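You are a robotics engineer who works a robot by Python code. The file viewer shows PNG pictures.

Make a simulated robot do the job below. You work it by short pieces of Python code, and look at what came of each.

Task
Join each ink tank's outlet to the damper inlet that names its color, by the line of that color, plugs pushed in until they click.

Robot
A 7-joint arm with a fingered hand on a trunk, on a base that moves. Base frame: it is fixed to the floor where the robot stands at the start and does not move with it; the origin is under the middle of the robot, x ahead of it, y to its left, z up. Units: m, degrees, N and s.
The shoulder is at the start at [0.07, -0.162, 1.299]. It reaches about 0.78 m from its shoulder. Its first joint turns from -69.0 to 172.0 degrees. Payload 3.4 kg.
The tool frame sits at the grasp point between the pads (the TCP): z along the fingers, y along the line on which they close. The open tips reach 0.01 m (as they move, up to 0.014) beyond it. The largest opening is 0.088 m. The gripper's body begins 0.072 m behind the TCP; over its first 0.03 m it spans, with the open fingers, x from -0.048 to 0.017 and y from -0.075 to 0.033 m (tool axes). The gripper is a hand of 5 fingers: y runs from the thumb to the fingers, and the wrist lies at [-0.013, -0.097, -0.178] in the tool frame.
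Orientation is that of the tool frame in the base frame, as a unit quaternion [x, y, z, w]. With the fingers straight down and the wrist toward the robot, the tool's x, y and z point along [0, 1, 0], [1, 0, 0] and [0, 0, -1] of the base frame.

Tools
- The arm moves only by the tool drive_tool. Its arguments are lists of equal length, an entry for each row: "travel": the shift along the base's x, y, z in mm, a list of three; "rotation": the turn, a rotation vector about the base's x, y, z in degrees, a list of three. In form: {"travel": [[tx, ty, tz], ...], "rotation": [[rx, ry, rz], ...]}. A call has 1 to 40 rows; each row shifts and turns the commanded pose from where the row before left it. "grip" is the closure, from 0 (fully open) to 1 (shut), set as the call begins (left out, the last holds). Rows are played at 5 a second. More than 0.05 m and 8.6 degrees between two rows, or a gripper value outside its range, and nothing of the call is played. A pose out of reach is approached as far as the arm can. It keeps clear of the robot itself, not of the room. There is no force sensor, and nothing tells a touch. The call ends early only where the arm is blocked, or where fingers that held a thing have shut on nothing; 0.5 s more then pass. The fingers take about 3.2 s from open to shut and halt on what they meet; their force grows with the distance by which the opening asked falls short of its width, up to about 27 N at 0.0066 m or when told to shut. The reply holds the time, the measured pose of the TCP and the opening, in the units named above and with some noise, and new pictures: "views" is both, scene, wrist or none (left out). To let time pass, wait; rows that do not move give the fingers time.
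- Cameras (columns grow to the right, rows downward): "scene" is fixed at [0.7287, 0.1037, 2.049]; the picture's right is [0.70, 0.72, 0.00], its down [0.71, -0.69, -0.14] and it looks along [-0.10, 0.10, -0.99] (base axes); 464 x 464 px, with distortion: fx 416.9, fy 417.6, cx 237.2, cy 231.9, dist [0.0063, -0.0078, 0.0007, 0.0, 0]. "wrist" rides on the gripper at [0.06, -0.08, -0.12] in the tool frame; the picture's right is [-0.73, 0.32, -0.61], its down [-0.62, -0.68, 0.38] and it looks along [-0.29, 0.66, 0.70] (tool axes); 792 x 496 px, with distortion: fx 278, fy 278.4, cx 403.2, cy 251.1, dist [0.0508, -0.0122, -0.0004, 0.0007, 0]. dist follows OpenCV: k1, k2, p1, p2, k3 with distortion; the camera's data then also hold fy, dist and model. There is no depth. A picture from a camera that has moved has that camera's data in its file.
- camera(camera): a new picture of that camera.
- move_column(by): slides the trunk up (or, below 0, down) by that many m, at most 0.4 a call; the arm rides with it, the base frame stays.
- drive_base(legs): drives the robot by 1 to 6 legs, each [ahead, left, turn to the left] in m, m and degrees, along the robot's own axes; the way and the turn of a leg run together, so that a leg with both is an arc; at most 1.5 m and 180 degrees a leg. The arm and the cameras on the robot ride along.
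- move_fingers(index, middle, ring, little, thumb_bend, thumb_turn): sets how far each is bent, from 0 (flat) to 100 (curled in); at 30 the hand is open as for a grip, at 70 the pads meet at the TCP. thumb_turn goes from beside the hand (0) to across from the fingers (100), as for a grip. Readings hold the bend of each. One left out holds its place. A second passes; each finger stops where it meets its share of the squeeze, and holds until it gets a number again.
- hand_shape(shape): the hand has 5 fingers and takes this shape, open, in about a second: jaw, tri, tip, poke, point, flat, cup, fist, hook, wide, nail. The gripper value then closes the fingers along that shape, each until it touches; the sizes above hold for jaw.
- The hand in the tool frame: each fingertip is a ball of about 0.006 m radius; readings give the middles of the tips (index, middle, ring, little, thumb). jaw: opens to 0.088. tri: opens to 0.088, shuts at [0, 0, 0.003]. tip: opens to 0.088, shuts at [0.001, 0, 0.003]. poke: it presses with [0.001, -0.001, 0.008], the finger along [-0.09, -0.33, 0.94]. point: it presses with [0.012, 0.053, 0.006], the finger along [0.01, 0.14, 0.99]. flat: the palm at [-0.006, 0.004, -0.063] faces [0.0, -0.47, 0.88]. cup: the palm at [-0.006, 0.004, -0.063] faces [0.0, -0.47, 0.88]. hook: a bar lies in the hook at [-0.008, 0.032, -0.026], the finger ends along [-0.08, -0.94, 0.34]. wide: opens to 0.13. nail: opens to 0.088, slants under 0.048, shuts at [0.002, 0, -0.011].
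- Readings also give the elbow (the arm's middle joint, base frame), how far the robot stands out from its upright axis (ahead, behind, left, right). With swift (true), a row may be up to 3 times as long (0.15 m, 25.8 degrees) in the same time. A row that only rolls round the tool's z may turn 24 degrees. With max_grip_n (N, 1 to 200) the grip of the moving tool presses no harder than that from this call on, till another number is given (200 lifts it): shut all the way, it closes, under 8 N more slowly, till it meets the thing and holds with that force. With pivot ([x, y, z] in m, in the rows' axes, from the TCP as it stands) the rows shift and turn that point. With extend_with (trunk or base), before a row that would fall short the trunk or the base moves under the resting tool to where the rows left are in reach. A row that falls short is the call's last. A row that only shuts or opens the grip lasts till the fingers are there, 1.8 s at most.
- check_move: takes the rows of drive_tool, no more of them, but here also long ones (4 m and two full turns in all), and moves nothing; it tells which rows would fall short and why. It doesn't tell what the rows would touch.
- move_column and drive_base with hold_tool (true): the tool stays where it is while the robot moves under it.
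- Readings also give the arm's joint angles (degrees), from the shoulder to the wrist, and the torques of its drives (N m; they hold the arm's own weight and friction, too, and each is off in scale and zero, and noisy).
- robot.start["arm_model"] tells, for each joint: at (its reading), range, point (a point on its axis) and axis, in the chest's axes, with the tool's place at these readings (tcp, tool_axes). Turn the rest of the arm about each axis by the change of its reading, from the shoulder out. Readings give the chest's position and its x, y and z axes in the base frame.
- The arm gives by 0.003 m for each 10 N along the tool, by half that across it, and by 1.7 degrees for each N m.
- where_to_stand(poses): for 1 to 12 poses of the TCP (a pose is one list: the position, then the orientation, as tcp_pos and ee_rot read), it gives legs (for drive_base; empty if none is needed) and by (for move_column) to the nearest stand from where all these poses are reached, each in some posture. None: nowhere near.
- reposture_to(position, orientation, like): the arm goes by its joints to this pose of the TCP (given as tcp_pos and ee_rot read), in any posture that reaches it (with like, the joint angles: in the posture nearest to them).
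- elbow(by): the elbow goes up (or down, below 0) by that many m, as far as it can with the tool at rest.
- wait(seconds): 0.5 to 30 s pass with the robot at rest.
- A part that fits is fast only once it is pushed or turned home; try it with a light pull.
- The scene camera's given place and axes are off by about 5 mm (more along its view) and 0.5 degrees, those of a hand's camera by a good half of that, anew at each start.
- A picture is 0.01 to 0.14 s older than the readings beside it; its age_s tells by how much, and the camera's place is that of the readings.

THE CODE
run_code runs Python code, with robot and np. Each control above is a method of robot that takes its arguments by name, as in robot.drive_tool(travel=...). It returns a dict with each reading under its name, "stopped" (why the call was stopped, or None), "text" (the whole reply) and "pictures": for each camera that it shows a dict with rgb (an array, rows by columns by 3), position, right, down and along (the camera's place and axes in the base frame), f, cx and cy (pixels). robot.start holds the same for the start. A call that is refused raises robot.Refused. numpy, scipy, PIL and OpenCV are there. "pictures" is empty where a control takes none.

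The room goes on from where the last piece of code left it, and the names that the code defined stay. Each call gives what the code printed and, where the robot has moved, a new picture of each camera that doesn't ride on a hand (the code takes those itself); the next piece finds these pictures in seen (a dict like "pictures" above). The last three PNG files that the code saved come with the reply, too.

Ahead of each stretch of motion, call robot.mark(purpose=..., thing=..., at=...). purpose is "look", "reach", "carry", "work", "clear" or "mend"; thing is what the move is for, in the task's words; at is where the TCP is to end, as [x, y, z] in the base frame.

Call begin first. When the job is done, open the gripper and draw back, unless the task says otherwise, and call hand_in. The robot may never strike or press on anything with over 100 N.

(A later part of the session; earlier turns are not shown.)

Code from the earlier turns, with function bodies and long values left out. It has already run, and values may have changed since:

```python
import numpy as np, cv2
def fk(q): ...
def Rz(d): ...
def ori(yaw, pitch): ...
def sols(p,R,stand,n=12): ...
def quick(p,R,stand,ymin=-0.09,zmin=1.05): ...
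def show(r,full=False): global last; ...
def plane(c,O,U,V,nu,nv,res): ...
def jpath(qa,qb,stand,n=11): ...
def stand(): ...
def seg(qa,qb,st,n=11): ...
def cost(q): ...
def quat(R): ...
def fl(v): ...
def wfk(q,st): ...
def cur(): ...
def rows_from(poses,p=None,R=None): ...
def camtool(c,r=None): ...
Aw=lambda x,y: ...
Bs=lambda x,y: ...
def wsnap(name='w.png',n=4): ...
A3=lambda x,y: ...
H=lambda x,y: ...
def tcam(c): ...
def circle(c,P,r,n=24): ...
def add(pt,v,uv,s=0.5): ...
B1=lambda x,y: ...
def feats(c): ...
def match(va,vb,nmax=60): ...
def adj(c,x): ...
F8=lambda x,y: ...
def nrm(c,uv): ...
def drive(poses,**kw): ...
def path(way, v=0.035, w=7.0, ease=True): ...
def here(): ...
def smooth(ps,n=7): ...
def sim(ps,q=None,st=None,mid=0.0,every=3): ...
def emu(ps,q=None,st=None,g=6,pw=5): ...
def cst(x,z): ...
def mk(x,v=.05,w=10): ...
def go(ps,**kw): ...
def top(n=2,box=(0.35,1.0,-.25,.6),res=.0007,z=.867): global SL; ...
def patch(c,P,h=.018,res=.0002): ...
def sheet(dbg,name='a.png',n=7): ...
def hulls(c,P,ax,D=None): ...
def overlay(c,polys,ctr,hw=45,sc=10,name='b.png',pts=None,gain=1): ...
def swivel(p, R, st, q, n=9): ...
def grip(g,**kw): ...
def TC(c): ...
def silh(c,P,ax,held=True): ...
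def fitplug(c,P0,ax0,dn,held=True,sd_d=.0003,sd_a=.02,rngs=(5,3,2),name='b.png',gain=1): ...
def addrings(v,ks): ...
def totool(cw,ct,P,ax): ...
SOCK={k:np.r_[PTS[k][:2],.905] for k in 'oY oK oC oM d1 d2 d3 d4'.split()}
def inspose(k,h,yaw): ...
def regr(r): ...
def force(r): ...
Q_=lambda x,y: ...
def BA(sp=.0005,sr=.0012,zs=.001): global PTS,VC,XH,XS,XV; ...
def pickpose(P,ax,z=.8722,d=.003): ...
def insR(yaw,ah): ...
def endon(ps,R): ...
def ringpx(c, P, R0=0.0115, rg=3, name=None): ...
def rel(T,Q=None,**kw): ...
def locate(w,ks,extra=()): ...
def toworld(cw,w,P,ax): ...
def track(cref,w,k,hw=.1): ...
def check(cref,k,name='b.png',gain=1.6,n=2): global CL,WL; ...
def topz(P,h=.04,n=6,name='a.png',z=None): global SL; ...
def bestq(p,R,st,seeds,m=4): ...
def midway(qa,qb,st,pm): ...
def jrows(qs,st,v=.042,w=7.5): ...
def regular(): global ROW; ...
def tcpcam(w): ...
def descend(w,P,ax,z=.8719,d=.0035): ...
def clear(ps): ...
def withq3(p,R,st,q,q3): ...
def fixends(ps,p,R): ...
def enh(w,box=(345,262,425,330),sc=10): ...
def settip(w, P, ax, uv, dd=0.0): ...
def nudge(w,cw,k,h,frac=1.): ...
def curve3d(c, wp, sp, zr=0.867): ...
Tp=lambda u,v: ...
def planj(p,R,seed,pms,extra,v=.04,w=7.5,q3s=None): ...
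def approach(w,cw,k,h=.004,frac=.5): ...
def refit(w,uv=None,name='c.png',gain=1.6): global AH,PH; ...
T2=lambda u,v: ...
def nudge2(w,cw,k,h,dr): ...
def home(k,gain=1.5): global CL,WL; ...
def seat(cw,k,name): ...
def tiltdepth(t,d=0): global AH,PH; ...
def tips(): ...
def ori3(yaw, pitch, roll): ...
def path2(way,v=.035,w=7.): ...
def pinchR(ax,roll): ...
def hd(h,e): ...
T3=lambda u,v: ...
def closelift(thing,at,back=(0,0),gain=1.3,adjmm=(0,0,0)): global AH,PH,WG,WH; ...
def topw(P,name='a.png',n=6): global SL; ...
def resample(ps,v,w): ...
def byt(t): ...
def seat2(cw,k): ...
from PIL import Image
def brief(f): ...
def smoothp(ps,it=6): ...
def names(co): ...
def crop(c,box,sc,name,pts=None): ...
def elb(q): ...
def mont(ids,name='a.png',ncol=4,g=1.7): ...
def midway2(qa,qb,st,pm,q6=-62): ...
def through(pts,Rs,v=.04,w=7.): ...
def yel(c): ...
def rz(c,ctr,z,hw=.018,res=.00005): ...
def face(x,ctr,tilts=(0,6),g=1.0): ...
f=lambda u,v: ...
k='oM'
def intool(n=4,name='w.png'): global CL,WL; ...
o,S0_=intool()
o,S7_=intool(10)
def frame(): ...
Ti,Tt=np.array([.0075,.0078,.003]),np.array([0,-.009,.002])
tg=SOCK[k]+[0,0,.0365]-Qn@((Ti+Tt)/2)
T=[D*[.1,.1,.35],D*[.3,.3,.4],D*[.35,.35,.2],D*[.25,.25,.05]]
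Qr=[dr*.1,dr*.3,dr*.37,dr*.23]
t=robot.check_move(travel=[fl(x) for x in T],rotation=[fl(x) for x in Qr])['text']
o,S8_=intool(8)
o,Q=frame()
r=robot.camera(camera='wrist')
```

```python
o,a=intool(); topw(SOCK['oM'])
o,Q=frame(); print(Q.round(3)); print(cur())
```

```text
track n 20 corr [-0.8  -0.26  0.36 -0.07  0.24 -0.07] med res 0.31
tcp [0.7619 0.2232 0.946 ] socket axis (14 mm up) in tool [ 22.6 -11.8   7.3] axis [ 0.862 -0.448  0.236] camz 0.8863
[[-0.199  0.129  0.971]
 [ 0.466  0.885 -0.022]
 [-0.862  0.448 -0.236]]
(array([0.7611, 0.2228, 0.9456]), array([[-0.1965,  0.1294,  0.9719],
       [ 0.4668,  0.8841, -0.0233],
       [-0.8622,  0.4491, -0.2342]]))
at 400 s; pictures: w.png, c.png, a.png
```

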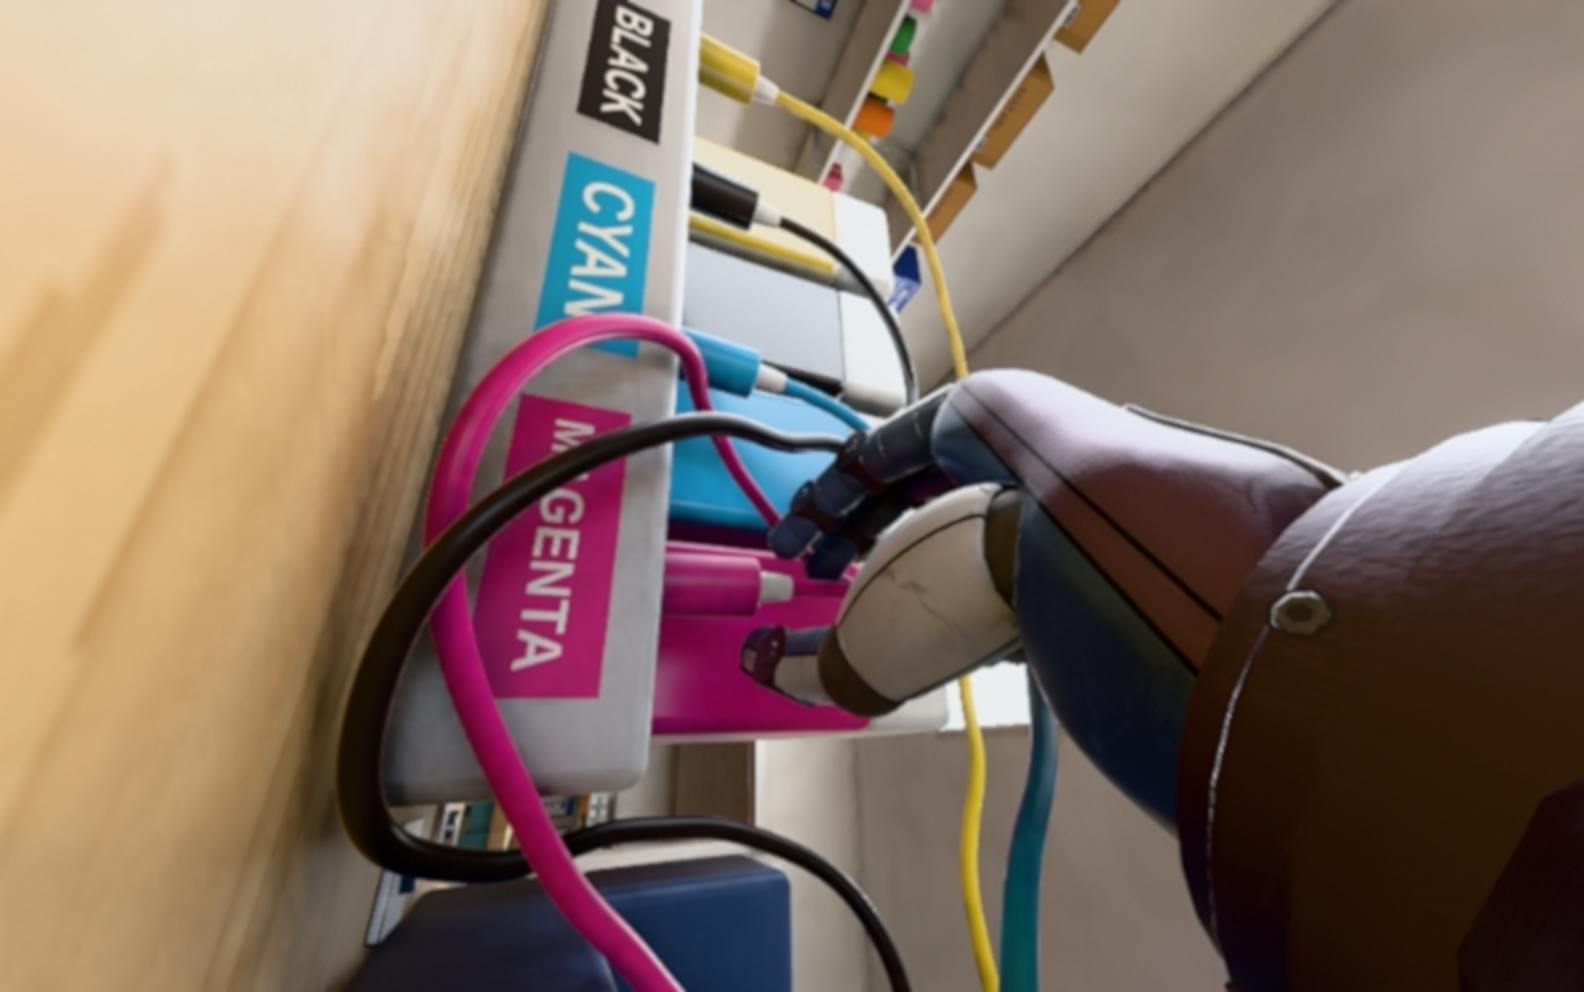

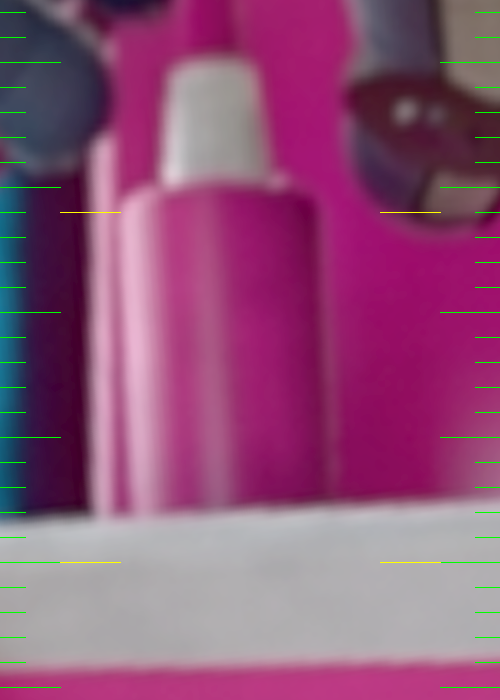

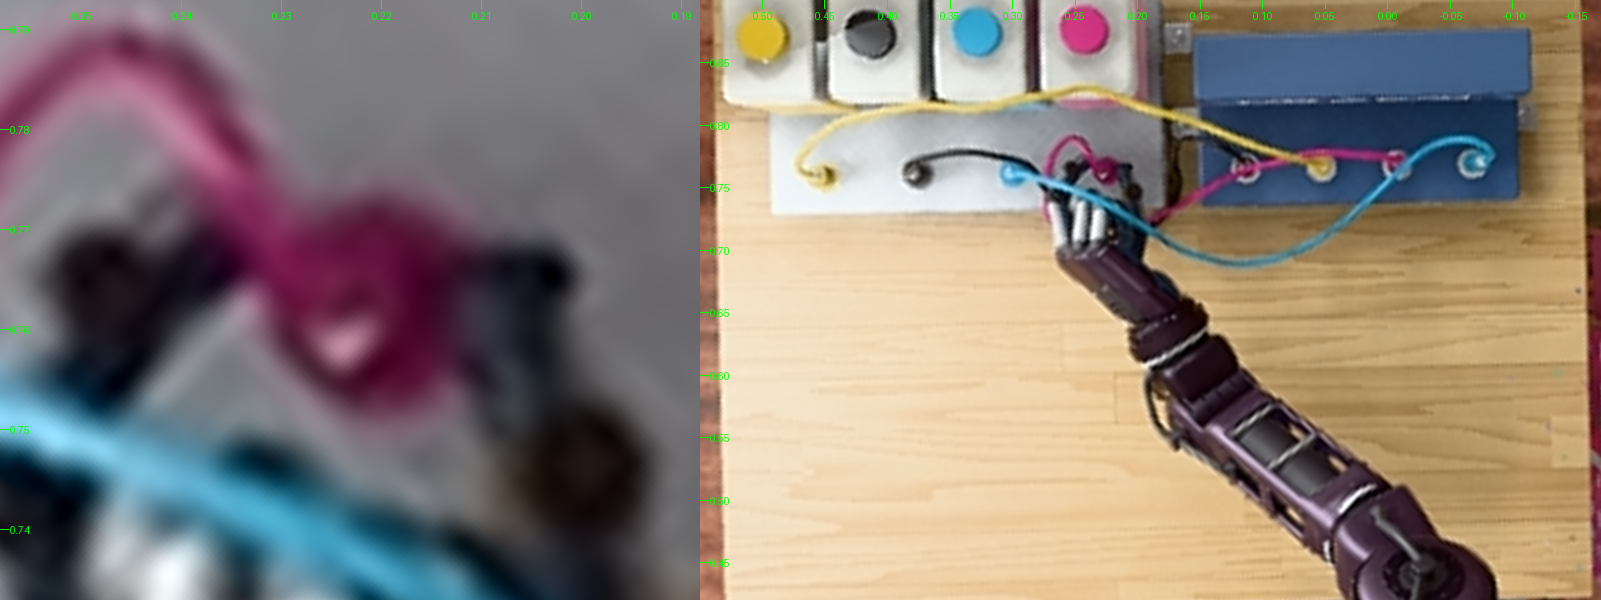

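```python
robot.mark(purpose='work',thing='magenta plug at the tank outlet (press home on its shoulders)',at=[0.763,0.223,0.942])
r=robot.move_fingers(index=69, thumb_bend=69, middle=54)
show(r); print(r['fingertips'], force(r)[1].round(1)); print(r['text'])
o,a=intool(); topw(SOCK['oM'])
```

```text
{'stopped': None, 'time_s': 400.5, 'tcp_pos': [0.7611, 0.2226, 0.9456], 'finger_gap': 0.0023, 'joint angles': [-20.7, 40.4, -12.4, 68.4, -99.0, -55.3, 96.3], 'elbow': [0.4696, -0.001, 1.1529], 'chest position': [0.1424, 0.1348, 1.388]}
[[0.0057, 0.0076, 0.0042], [-0.0089, 0.0237, 0.0033], [-0.0204, -0.0065, -0.047], [-0.0296, -0.0071, -0.0516], [-0.0003, -0.0092, 0.0036]] [-0.8  0.2  0. ]
time_s: 400.5
tcp_pos: [0.7611, 0.2226, 0.9456]
ee_rot: [0.196, 0.761, 0.14, 0.603]
finger_gap: 0.0023
shape: fingers
bend: [67.0, 54.0, 95.0, 96.0, 68.0, 100.0]
fingertips: [[0.0057, 0.0076, 0.0042], [-0.0089, 0.0237, 0.0033], [-0.0204, -0.0065, -0.047], [-0.0296, -0.0071, -0.0516], [-0.0003, -0.0092, 0.0036]]
joint angles: [-20.7, 40.4, -12.4, 68.4, -99.0, -55.3, 96.3]
joint torques: [1.21, 8.68, 3.56, 2.39, -0.2, -0.68, -0.07]
elbow: [0.4696, -0.001, 1.1529]
trunk travel left (down, up): [-0.874, 0.066]
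robot x, y, heading: [0.1381, 0.136, 65.6]
stands out: [0.37, 0.261, 0.261, 0.547]
chest position: [0.1424, 0.1348, 1.388]
chest axes: [[0.4114, 0.9114, 0.0003], [-0.9114, 0.4114, 0.0022], [0.0019, -0.0012, 1.0]]
track n 20 corr [-0.95  0.12  0.63 -0.95  0.28 -0.15] med res 0.35
tcp [0.7622 0.223  0.9459] socket axis (14 mm up) in tool [ 22.8 -11.6   7. ] axis [ 0.863 -0.446  0.236] camz 0.8863
at 401 s; pictures: scene, w.png, c.png, a.png
```

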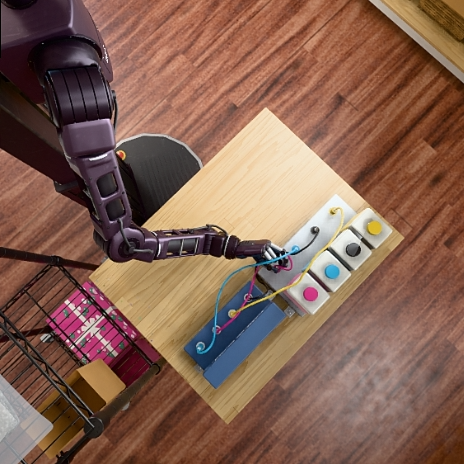

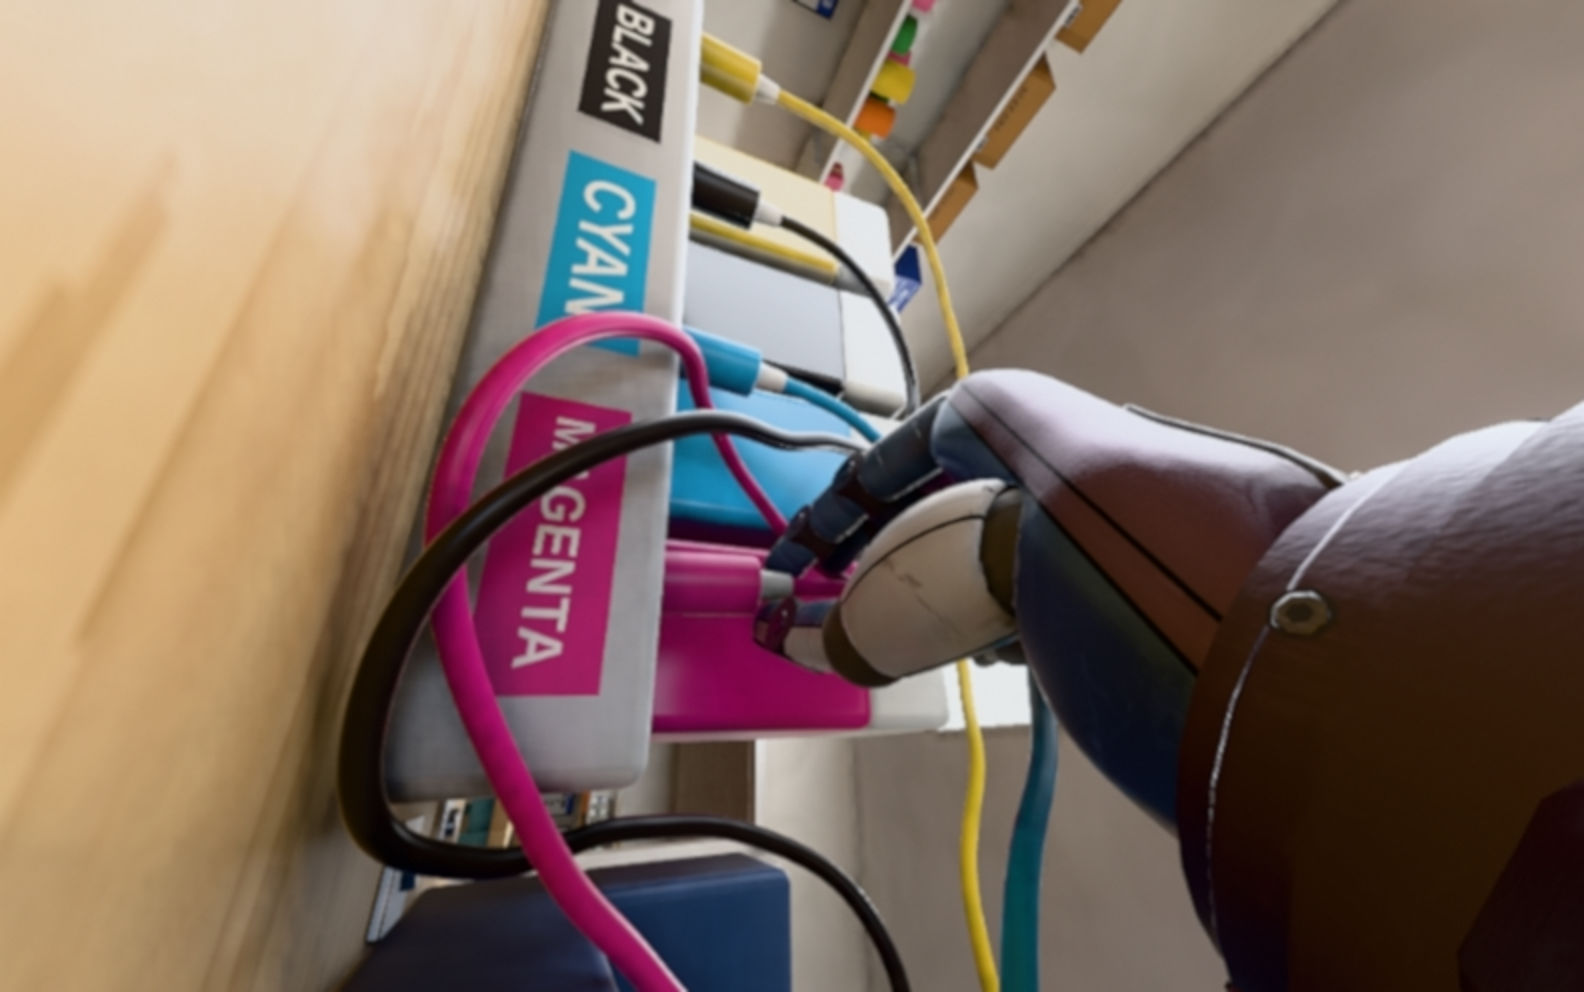

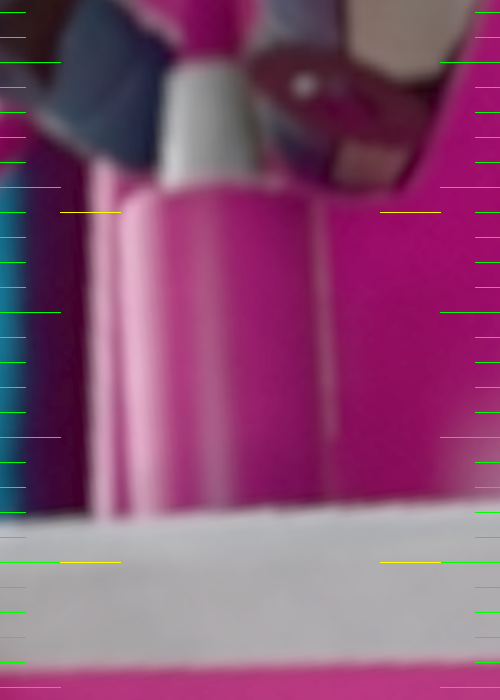

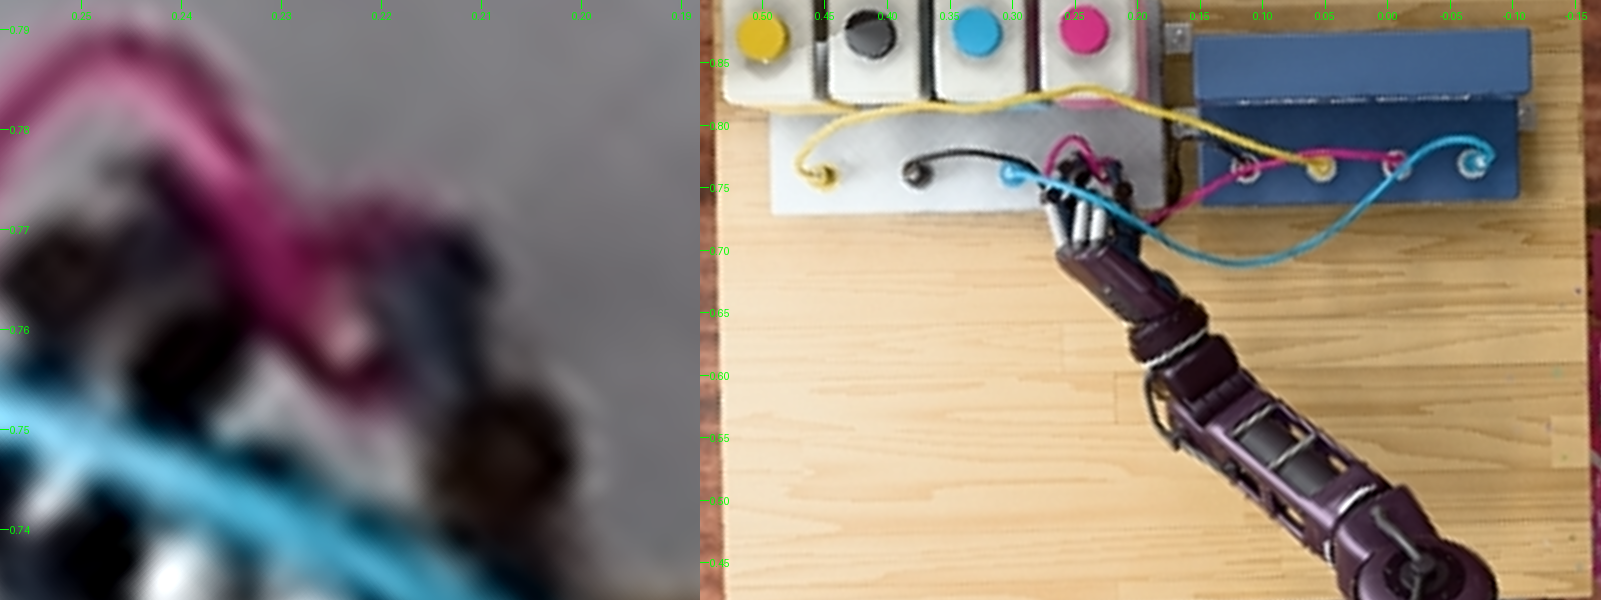

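```python
S9_=a
r=rel([[-0.3,0,-1.5],[-0.2,0,-1.5],[0,0,-1.5]])
print(r['fingertips'],r['bend'])
o,a=intool()
Image.fromarray(np.hstack([S9_,a])).save('c.png')
```

```text
{'stopped': None, 'time_s': 401.6, 'tcp_pos': [0.7622, 0.2216, 0.9424], 'finger_gap': 0.0007, 'joint angles': [-20.0, 40.2, -12.9, 67.2, -99.6, -55.6, 97.1], 'elbow': [0.4718, 0.0018, 1.1522], 'chest position': [0.142, 0.1348, 1.388]}
F [0.1 0.2 2.1]
[[0.0056, 0.0072, 0.003], [-0.0089, 0.0237, 0.0033], [-0.0204, -0.0065, -0.047], [-0.0296, -0.0071, -0.0516], [-0.0006, -0.0079, 0.0029]] [68.0, 54.0, 95.0, 96.0, 70.0, 100.0]
track n 20 corr [-0.05 -0.72  0.72 -0.73 -0.04  0.04] med res 0.31
tcp [0.762  0.2225 0.943 ] socket axis (14 mm up) in tool [20.4 -9.8  6.5] axis [ 0.862 -0.447  0.237] camz 0.8835
at 402 s; pictures: scene, w.png, c.png
```

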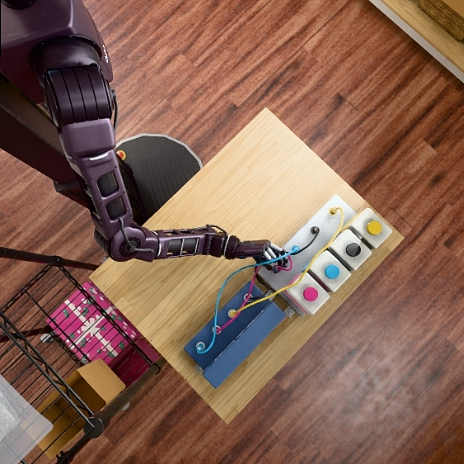

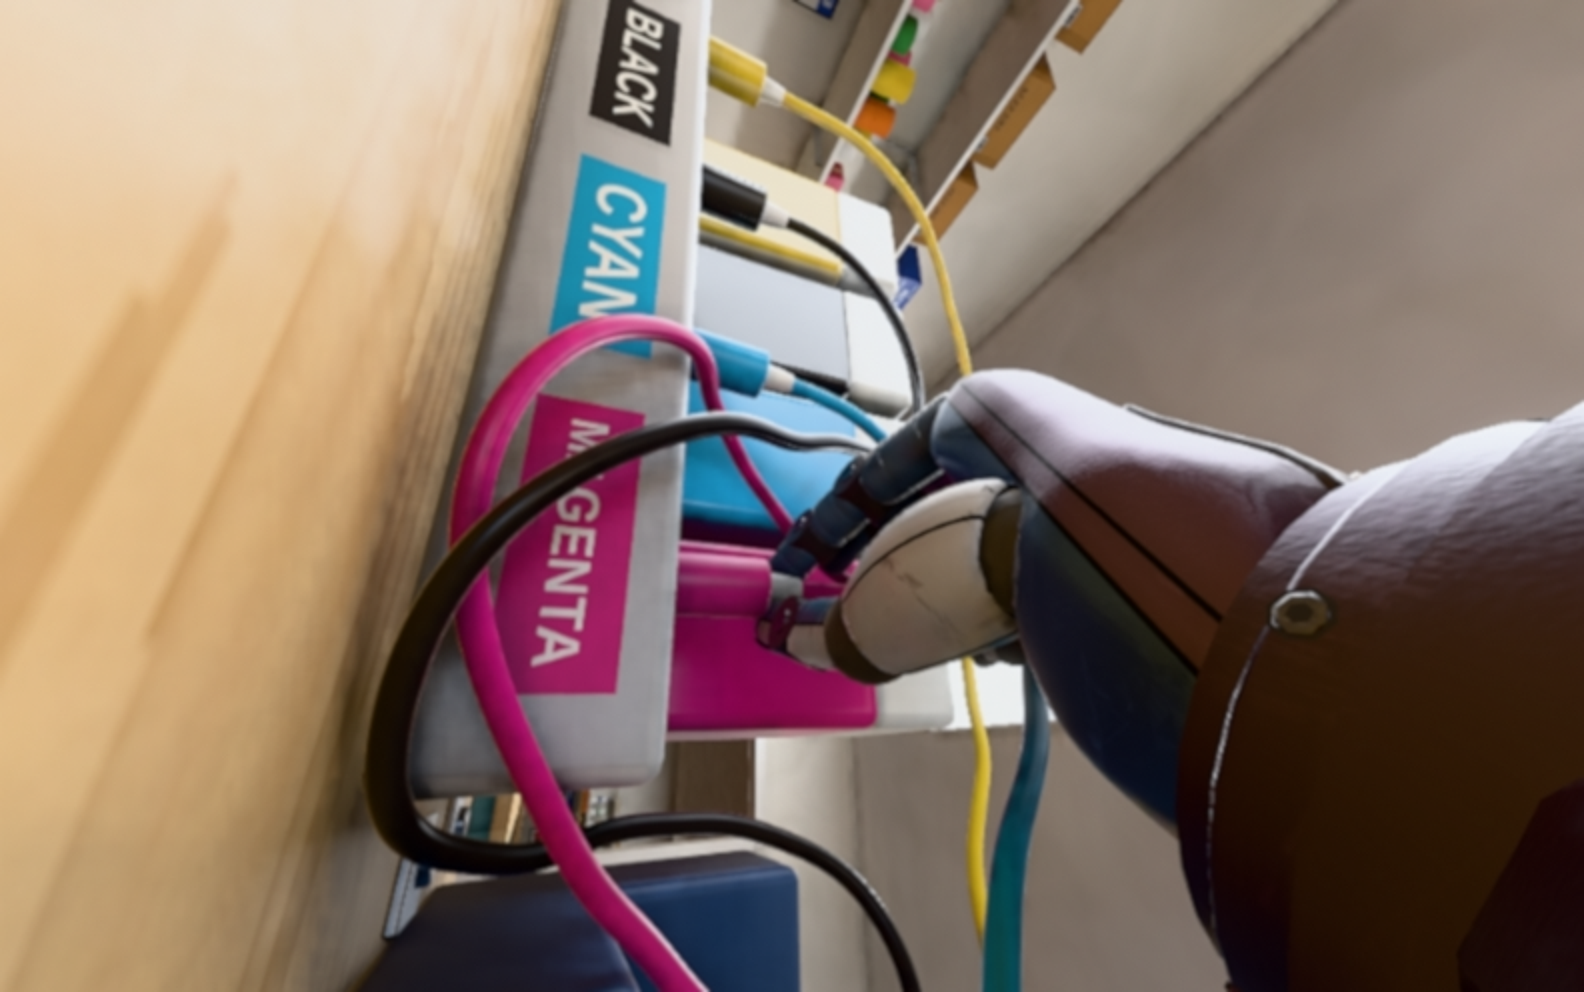

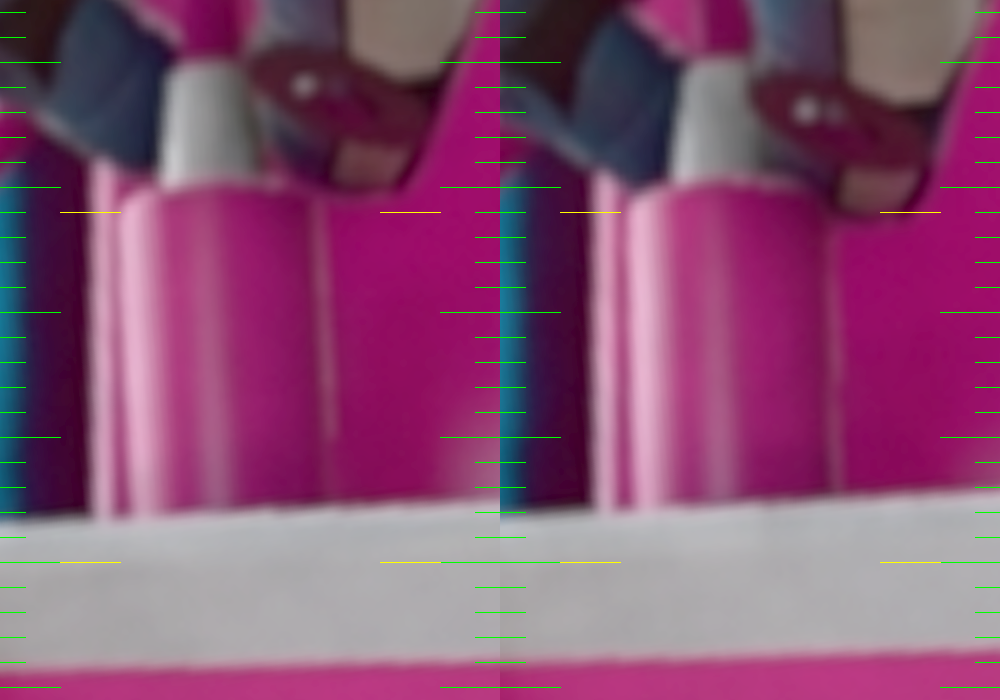

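```python
r=rel([[0,0,-1.5],[0,0,-1.5],[0,0,-1.5]],[[0,.4,0]]*3)
print(r['fingertips'],r['bend'])
o,a=intool()
Image.fromarray(np.hstack([S9_,a])).save('c.png')
```

```text
{'stopped': None, 'time_s': 402.8, 'tcp_pos': [0.7625, 0.2197, 0.9376], 'finger_gap': 0.0089, 'joint angles': [-19.8, 40.2, -13.1, 66.7, -99.1, -54.6, 97.8], 'elbow': [0.471, 0.0023, 1.151], 'chest position': [0.1424, 0.1345, 1.3879]}
F [-0.1 -0.2  0.1]
[[0.0043, 0.0121, 0.0039], [-0.0089, 0.0237, 0.0033], [-0.0204, -0.0065, -0.047], [-0.0296, -0.0071, -0.0516], [-0.0018, -0.0121, 0.004]] [64.0, 54.0, 95.0, 96.0, 68.0, 100.0]
track n 20 corr [ 0.28 -0.09 -1.18 -0.89  0.18  0.16] med res 0.31
tcp [0.7627 0.2221 0.9382] socket axis (14 mm up) in tool [16.5 -7.3  5. ] axis [ 0.857 -0.445  0.26 ] camz 0.882
at 403 s; pictures: scene, w.png, c.png
```

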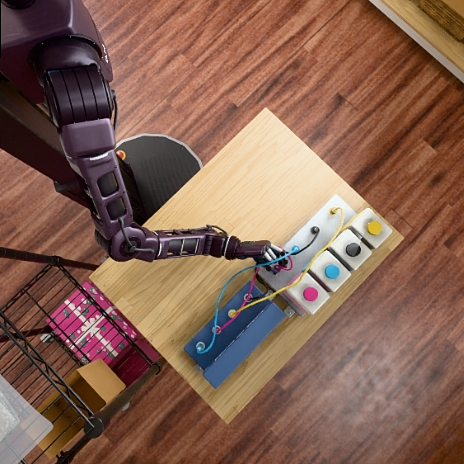

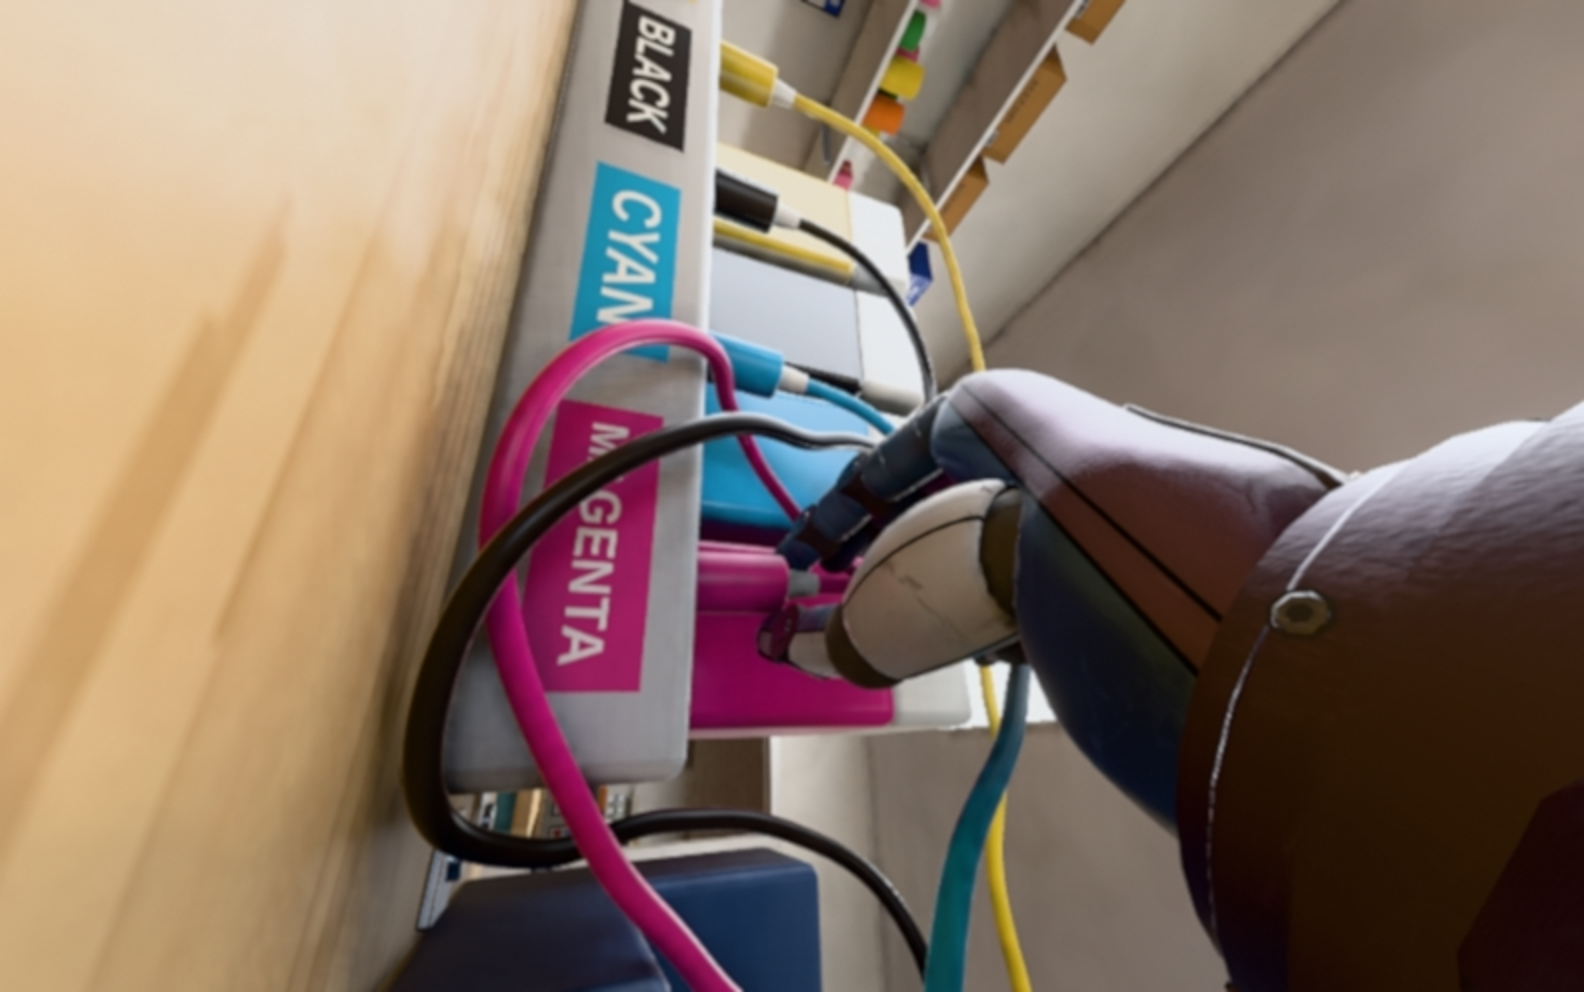

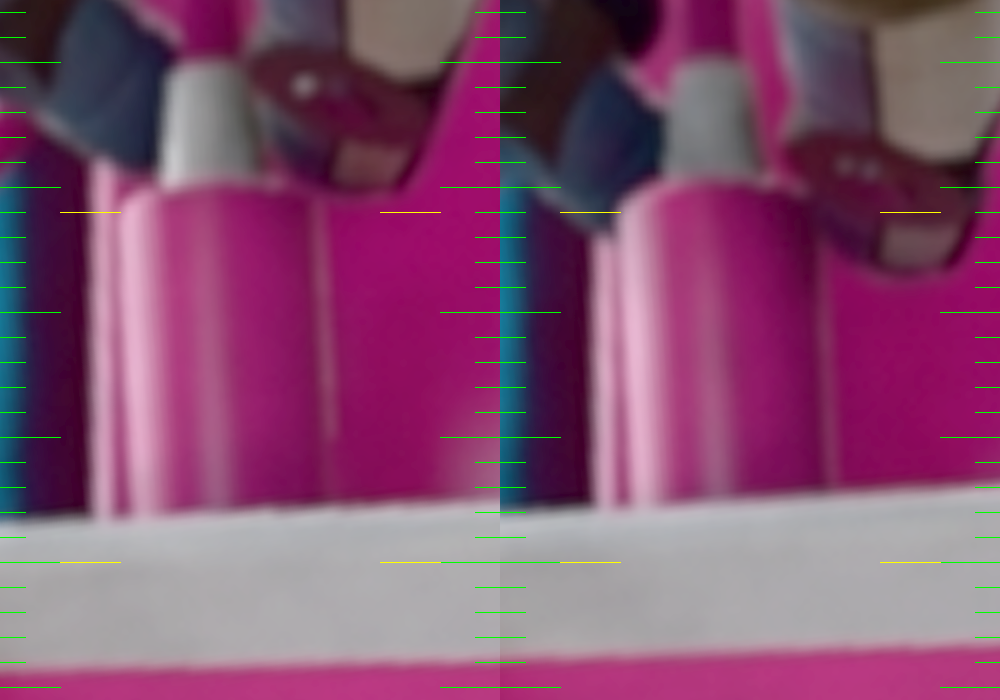

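```python
r=robot.wait(seconds=0.5); show(r); print(force(r)[1].round(1), r['fingertips'],r['bend'])
o,a=intool(); topw(SOCK['oM'])
o,Q=frame()
for t in r['fingertips']: print(((o+Q@np.array(t)-SOCK['oM'])*1000).round(1))
Image.fromarray(np.hstack([S9_,a])).save('c.png')
```

```text
{'stopped': None, 'time_s': 403.3, 'tcp_pos': [0.764, 0.2209, 0.9365], 'finger_gap': 0.0055, 'joint angles': [-19.8, 40.2, -13.1, 66.7, -99.1, -54.6, 97.8], 'elbow': [0.471, 0.0023, 1.151], 'chest position': [0.1425, 0.1343, 1.388]}
[ 0.2 -1.9  0.9] [[0.0067, 0.0095, 0.0052], [-0.0089, 0.0237, 0.0033], [-0.0204, -0.0065, -0.047], [-0.0296, -0.0071, -0.0516], [-0.0001, -0.0097, 0.0026]] [64.0, 54.0, 95.0, 96.0, 68.0, 100.0]
track n 20 corr [-0.42 -0.07 -1.67 -0.95  0.73  0.46] med res 0.33
tcp [0.7631 0.2217 0.9379] socket axis (14 mm up) in tool [16.5 -6.9  4.6] axis [ 0.857 -0.445  0.26 ] camz 0.8816
[ 5.1  9.9 29.6]
[ 8.7 15.2 49.8]
[-41.7 -15.6  59.2]
[-44.2 -20.3  68. ]
[  1.3 -10.2  27.5]
at 403 s; pictures: scene, w.png, a.png, c.png
```

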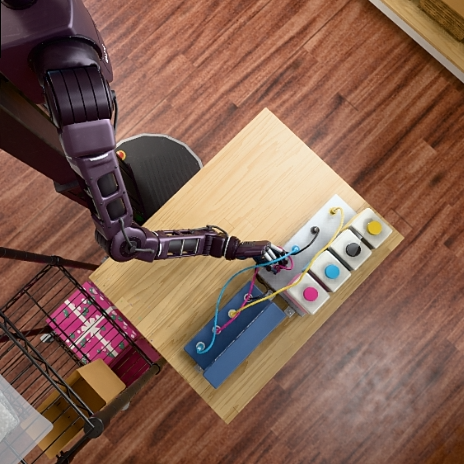

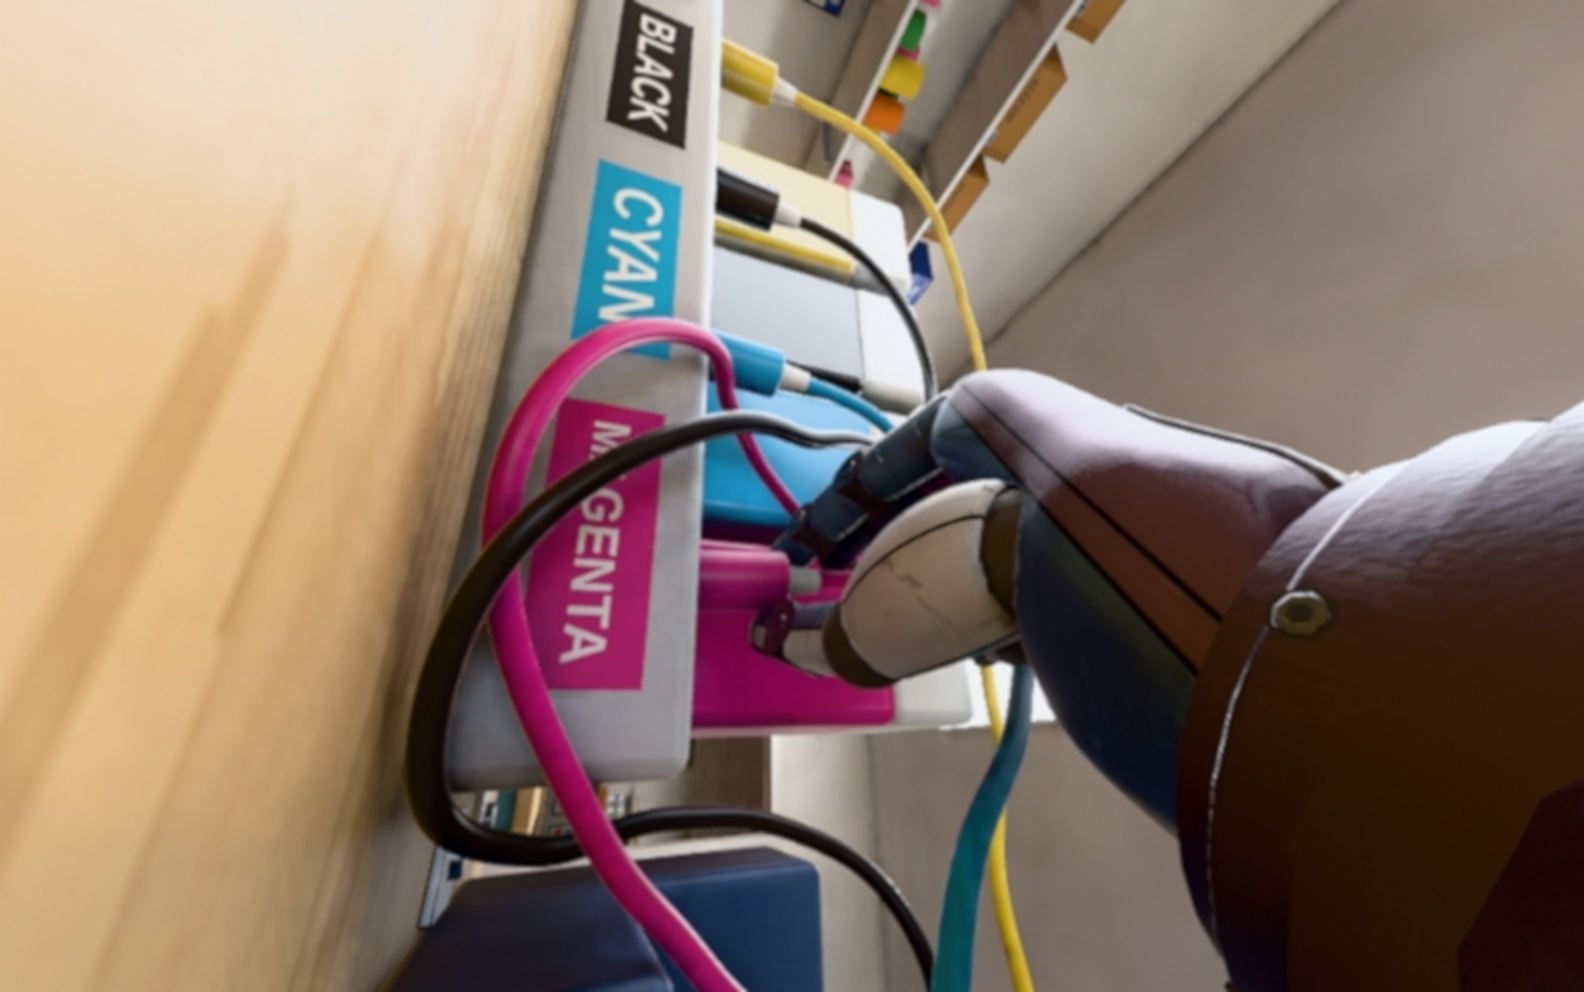

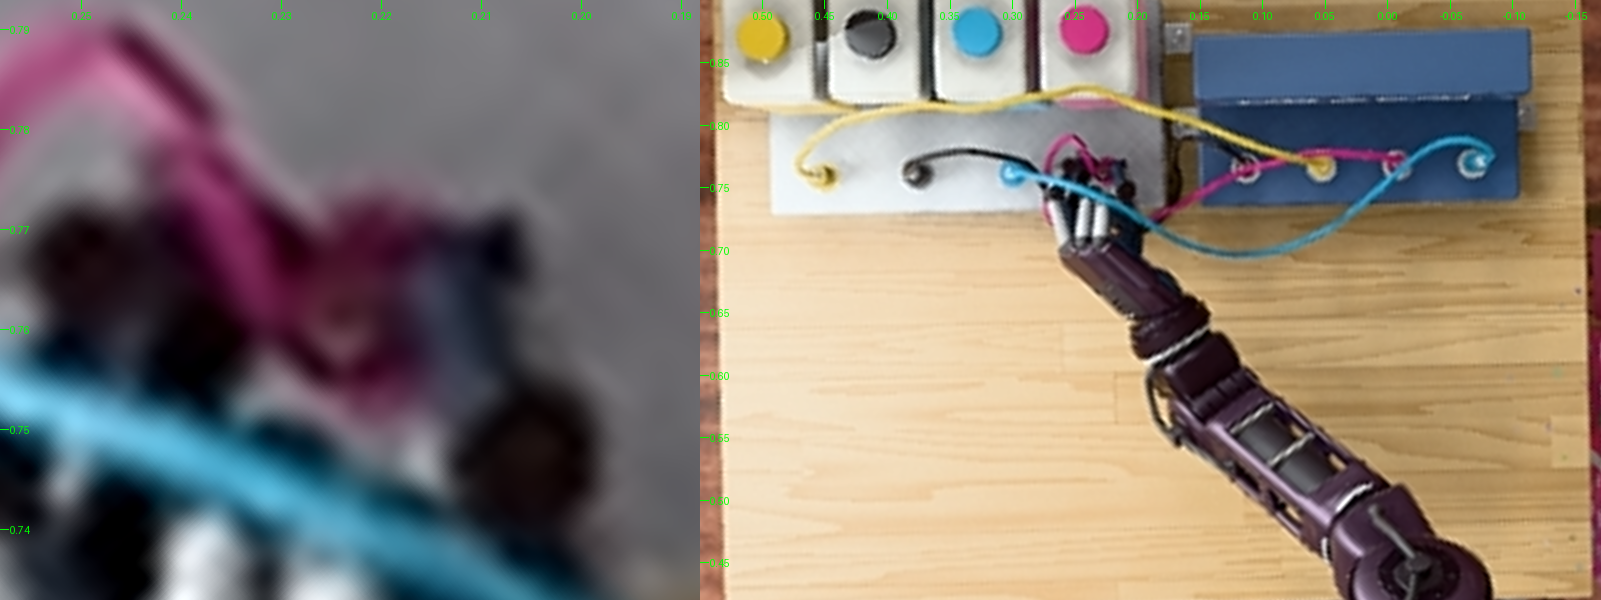

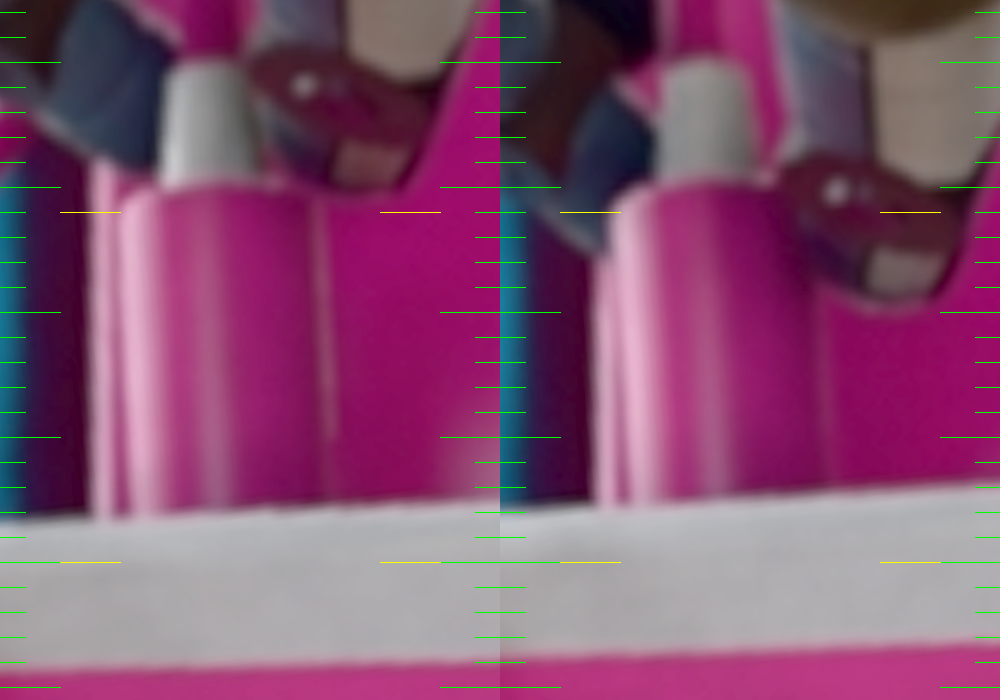

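```python
robot.mark(purpose='work',thing='magenta plug at the tank outlet (press home on its shoulders)',at=[0.760,0.2225,0.945])
r=rel([[-0.5,0.2,3],[-1.2,0.3,3],[-1.6,0.3,1.8]],[[0,.3,0]]*3)
r=robot.move_fingers(index=78, thumb_bend=76)
show(r); print(force(r)[1].round(1), r['fingertips'],r['bend'])
o,a=intool(); topw(SOCK['oM'])
o,Q=frame()
for t in r['fingertips']: print(((o+Q@np.array(t)-SOCK['oM'])*1000).round(1))
Image.fromarray(np.hstack([S9_,a])).save('c.png')
```

```text
{'stopped': None, 'time_s': 404.4, 'tcp_pos': [0.7588, 0.2229, 0.9453], 'finger_gap': 0.0013, 'joint angles': [-22.2, 40.7, -11.4, 71.4, -96.6, -53.5, 94.7], 'elbow': [0.4692, -0.0046, 1.156], 'chest position': [0.1431, 0.1333, 1.3872]}
F [ 1.5  1.  -0. ]
{'stopped': None, 'time_s': 405.7, 'tcp_pos': [0.7611, 0.2203, 0.9441], 'finger_gap': 0.0001, 'joint angles': [-22.2, 40.8, -11.4, 71.0, -96.6, -53.6, 94.9], 'elbow': [0.4692, -0.0046, 1.156], 'chest position': [0.1444, 0.1343, 1.3868]}
[ 2.2 -4.7 -3.4] [[0.0058, 0.0119, 0.0037], [-0.0089, 0.0237, 0.0033], [-0.0204, -0.0065, -0.047], [-0.0296, -0.0071, -0.0516], [-0.0001, 0.0033, -0.0021]] [64.0, 54.0, 95.0, 96.0, 75.0, 100.0]
track n 21 corr [ 0.74  0.05 -0.25 -0.58 -0.22  0.21] med res 0.37
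tcp [0.7601 0.2207 0.9442] socket axis (14 mm up) in tool [21.6 -8.4  9.4] axis [ 0.854 -0.443  0.273] camz 0.8899
[ 1.2 10.7 38. ]
[ 6.  14.2 55.9]
[-44.3 -16.4  66.1]
[-46.7 -21.1  75. ]
[-4.3  0.5 40.9]
at 406 s; pictures: scene, w.png, a.png, c.png
```

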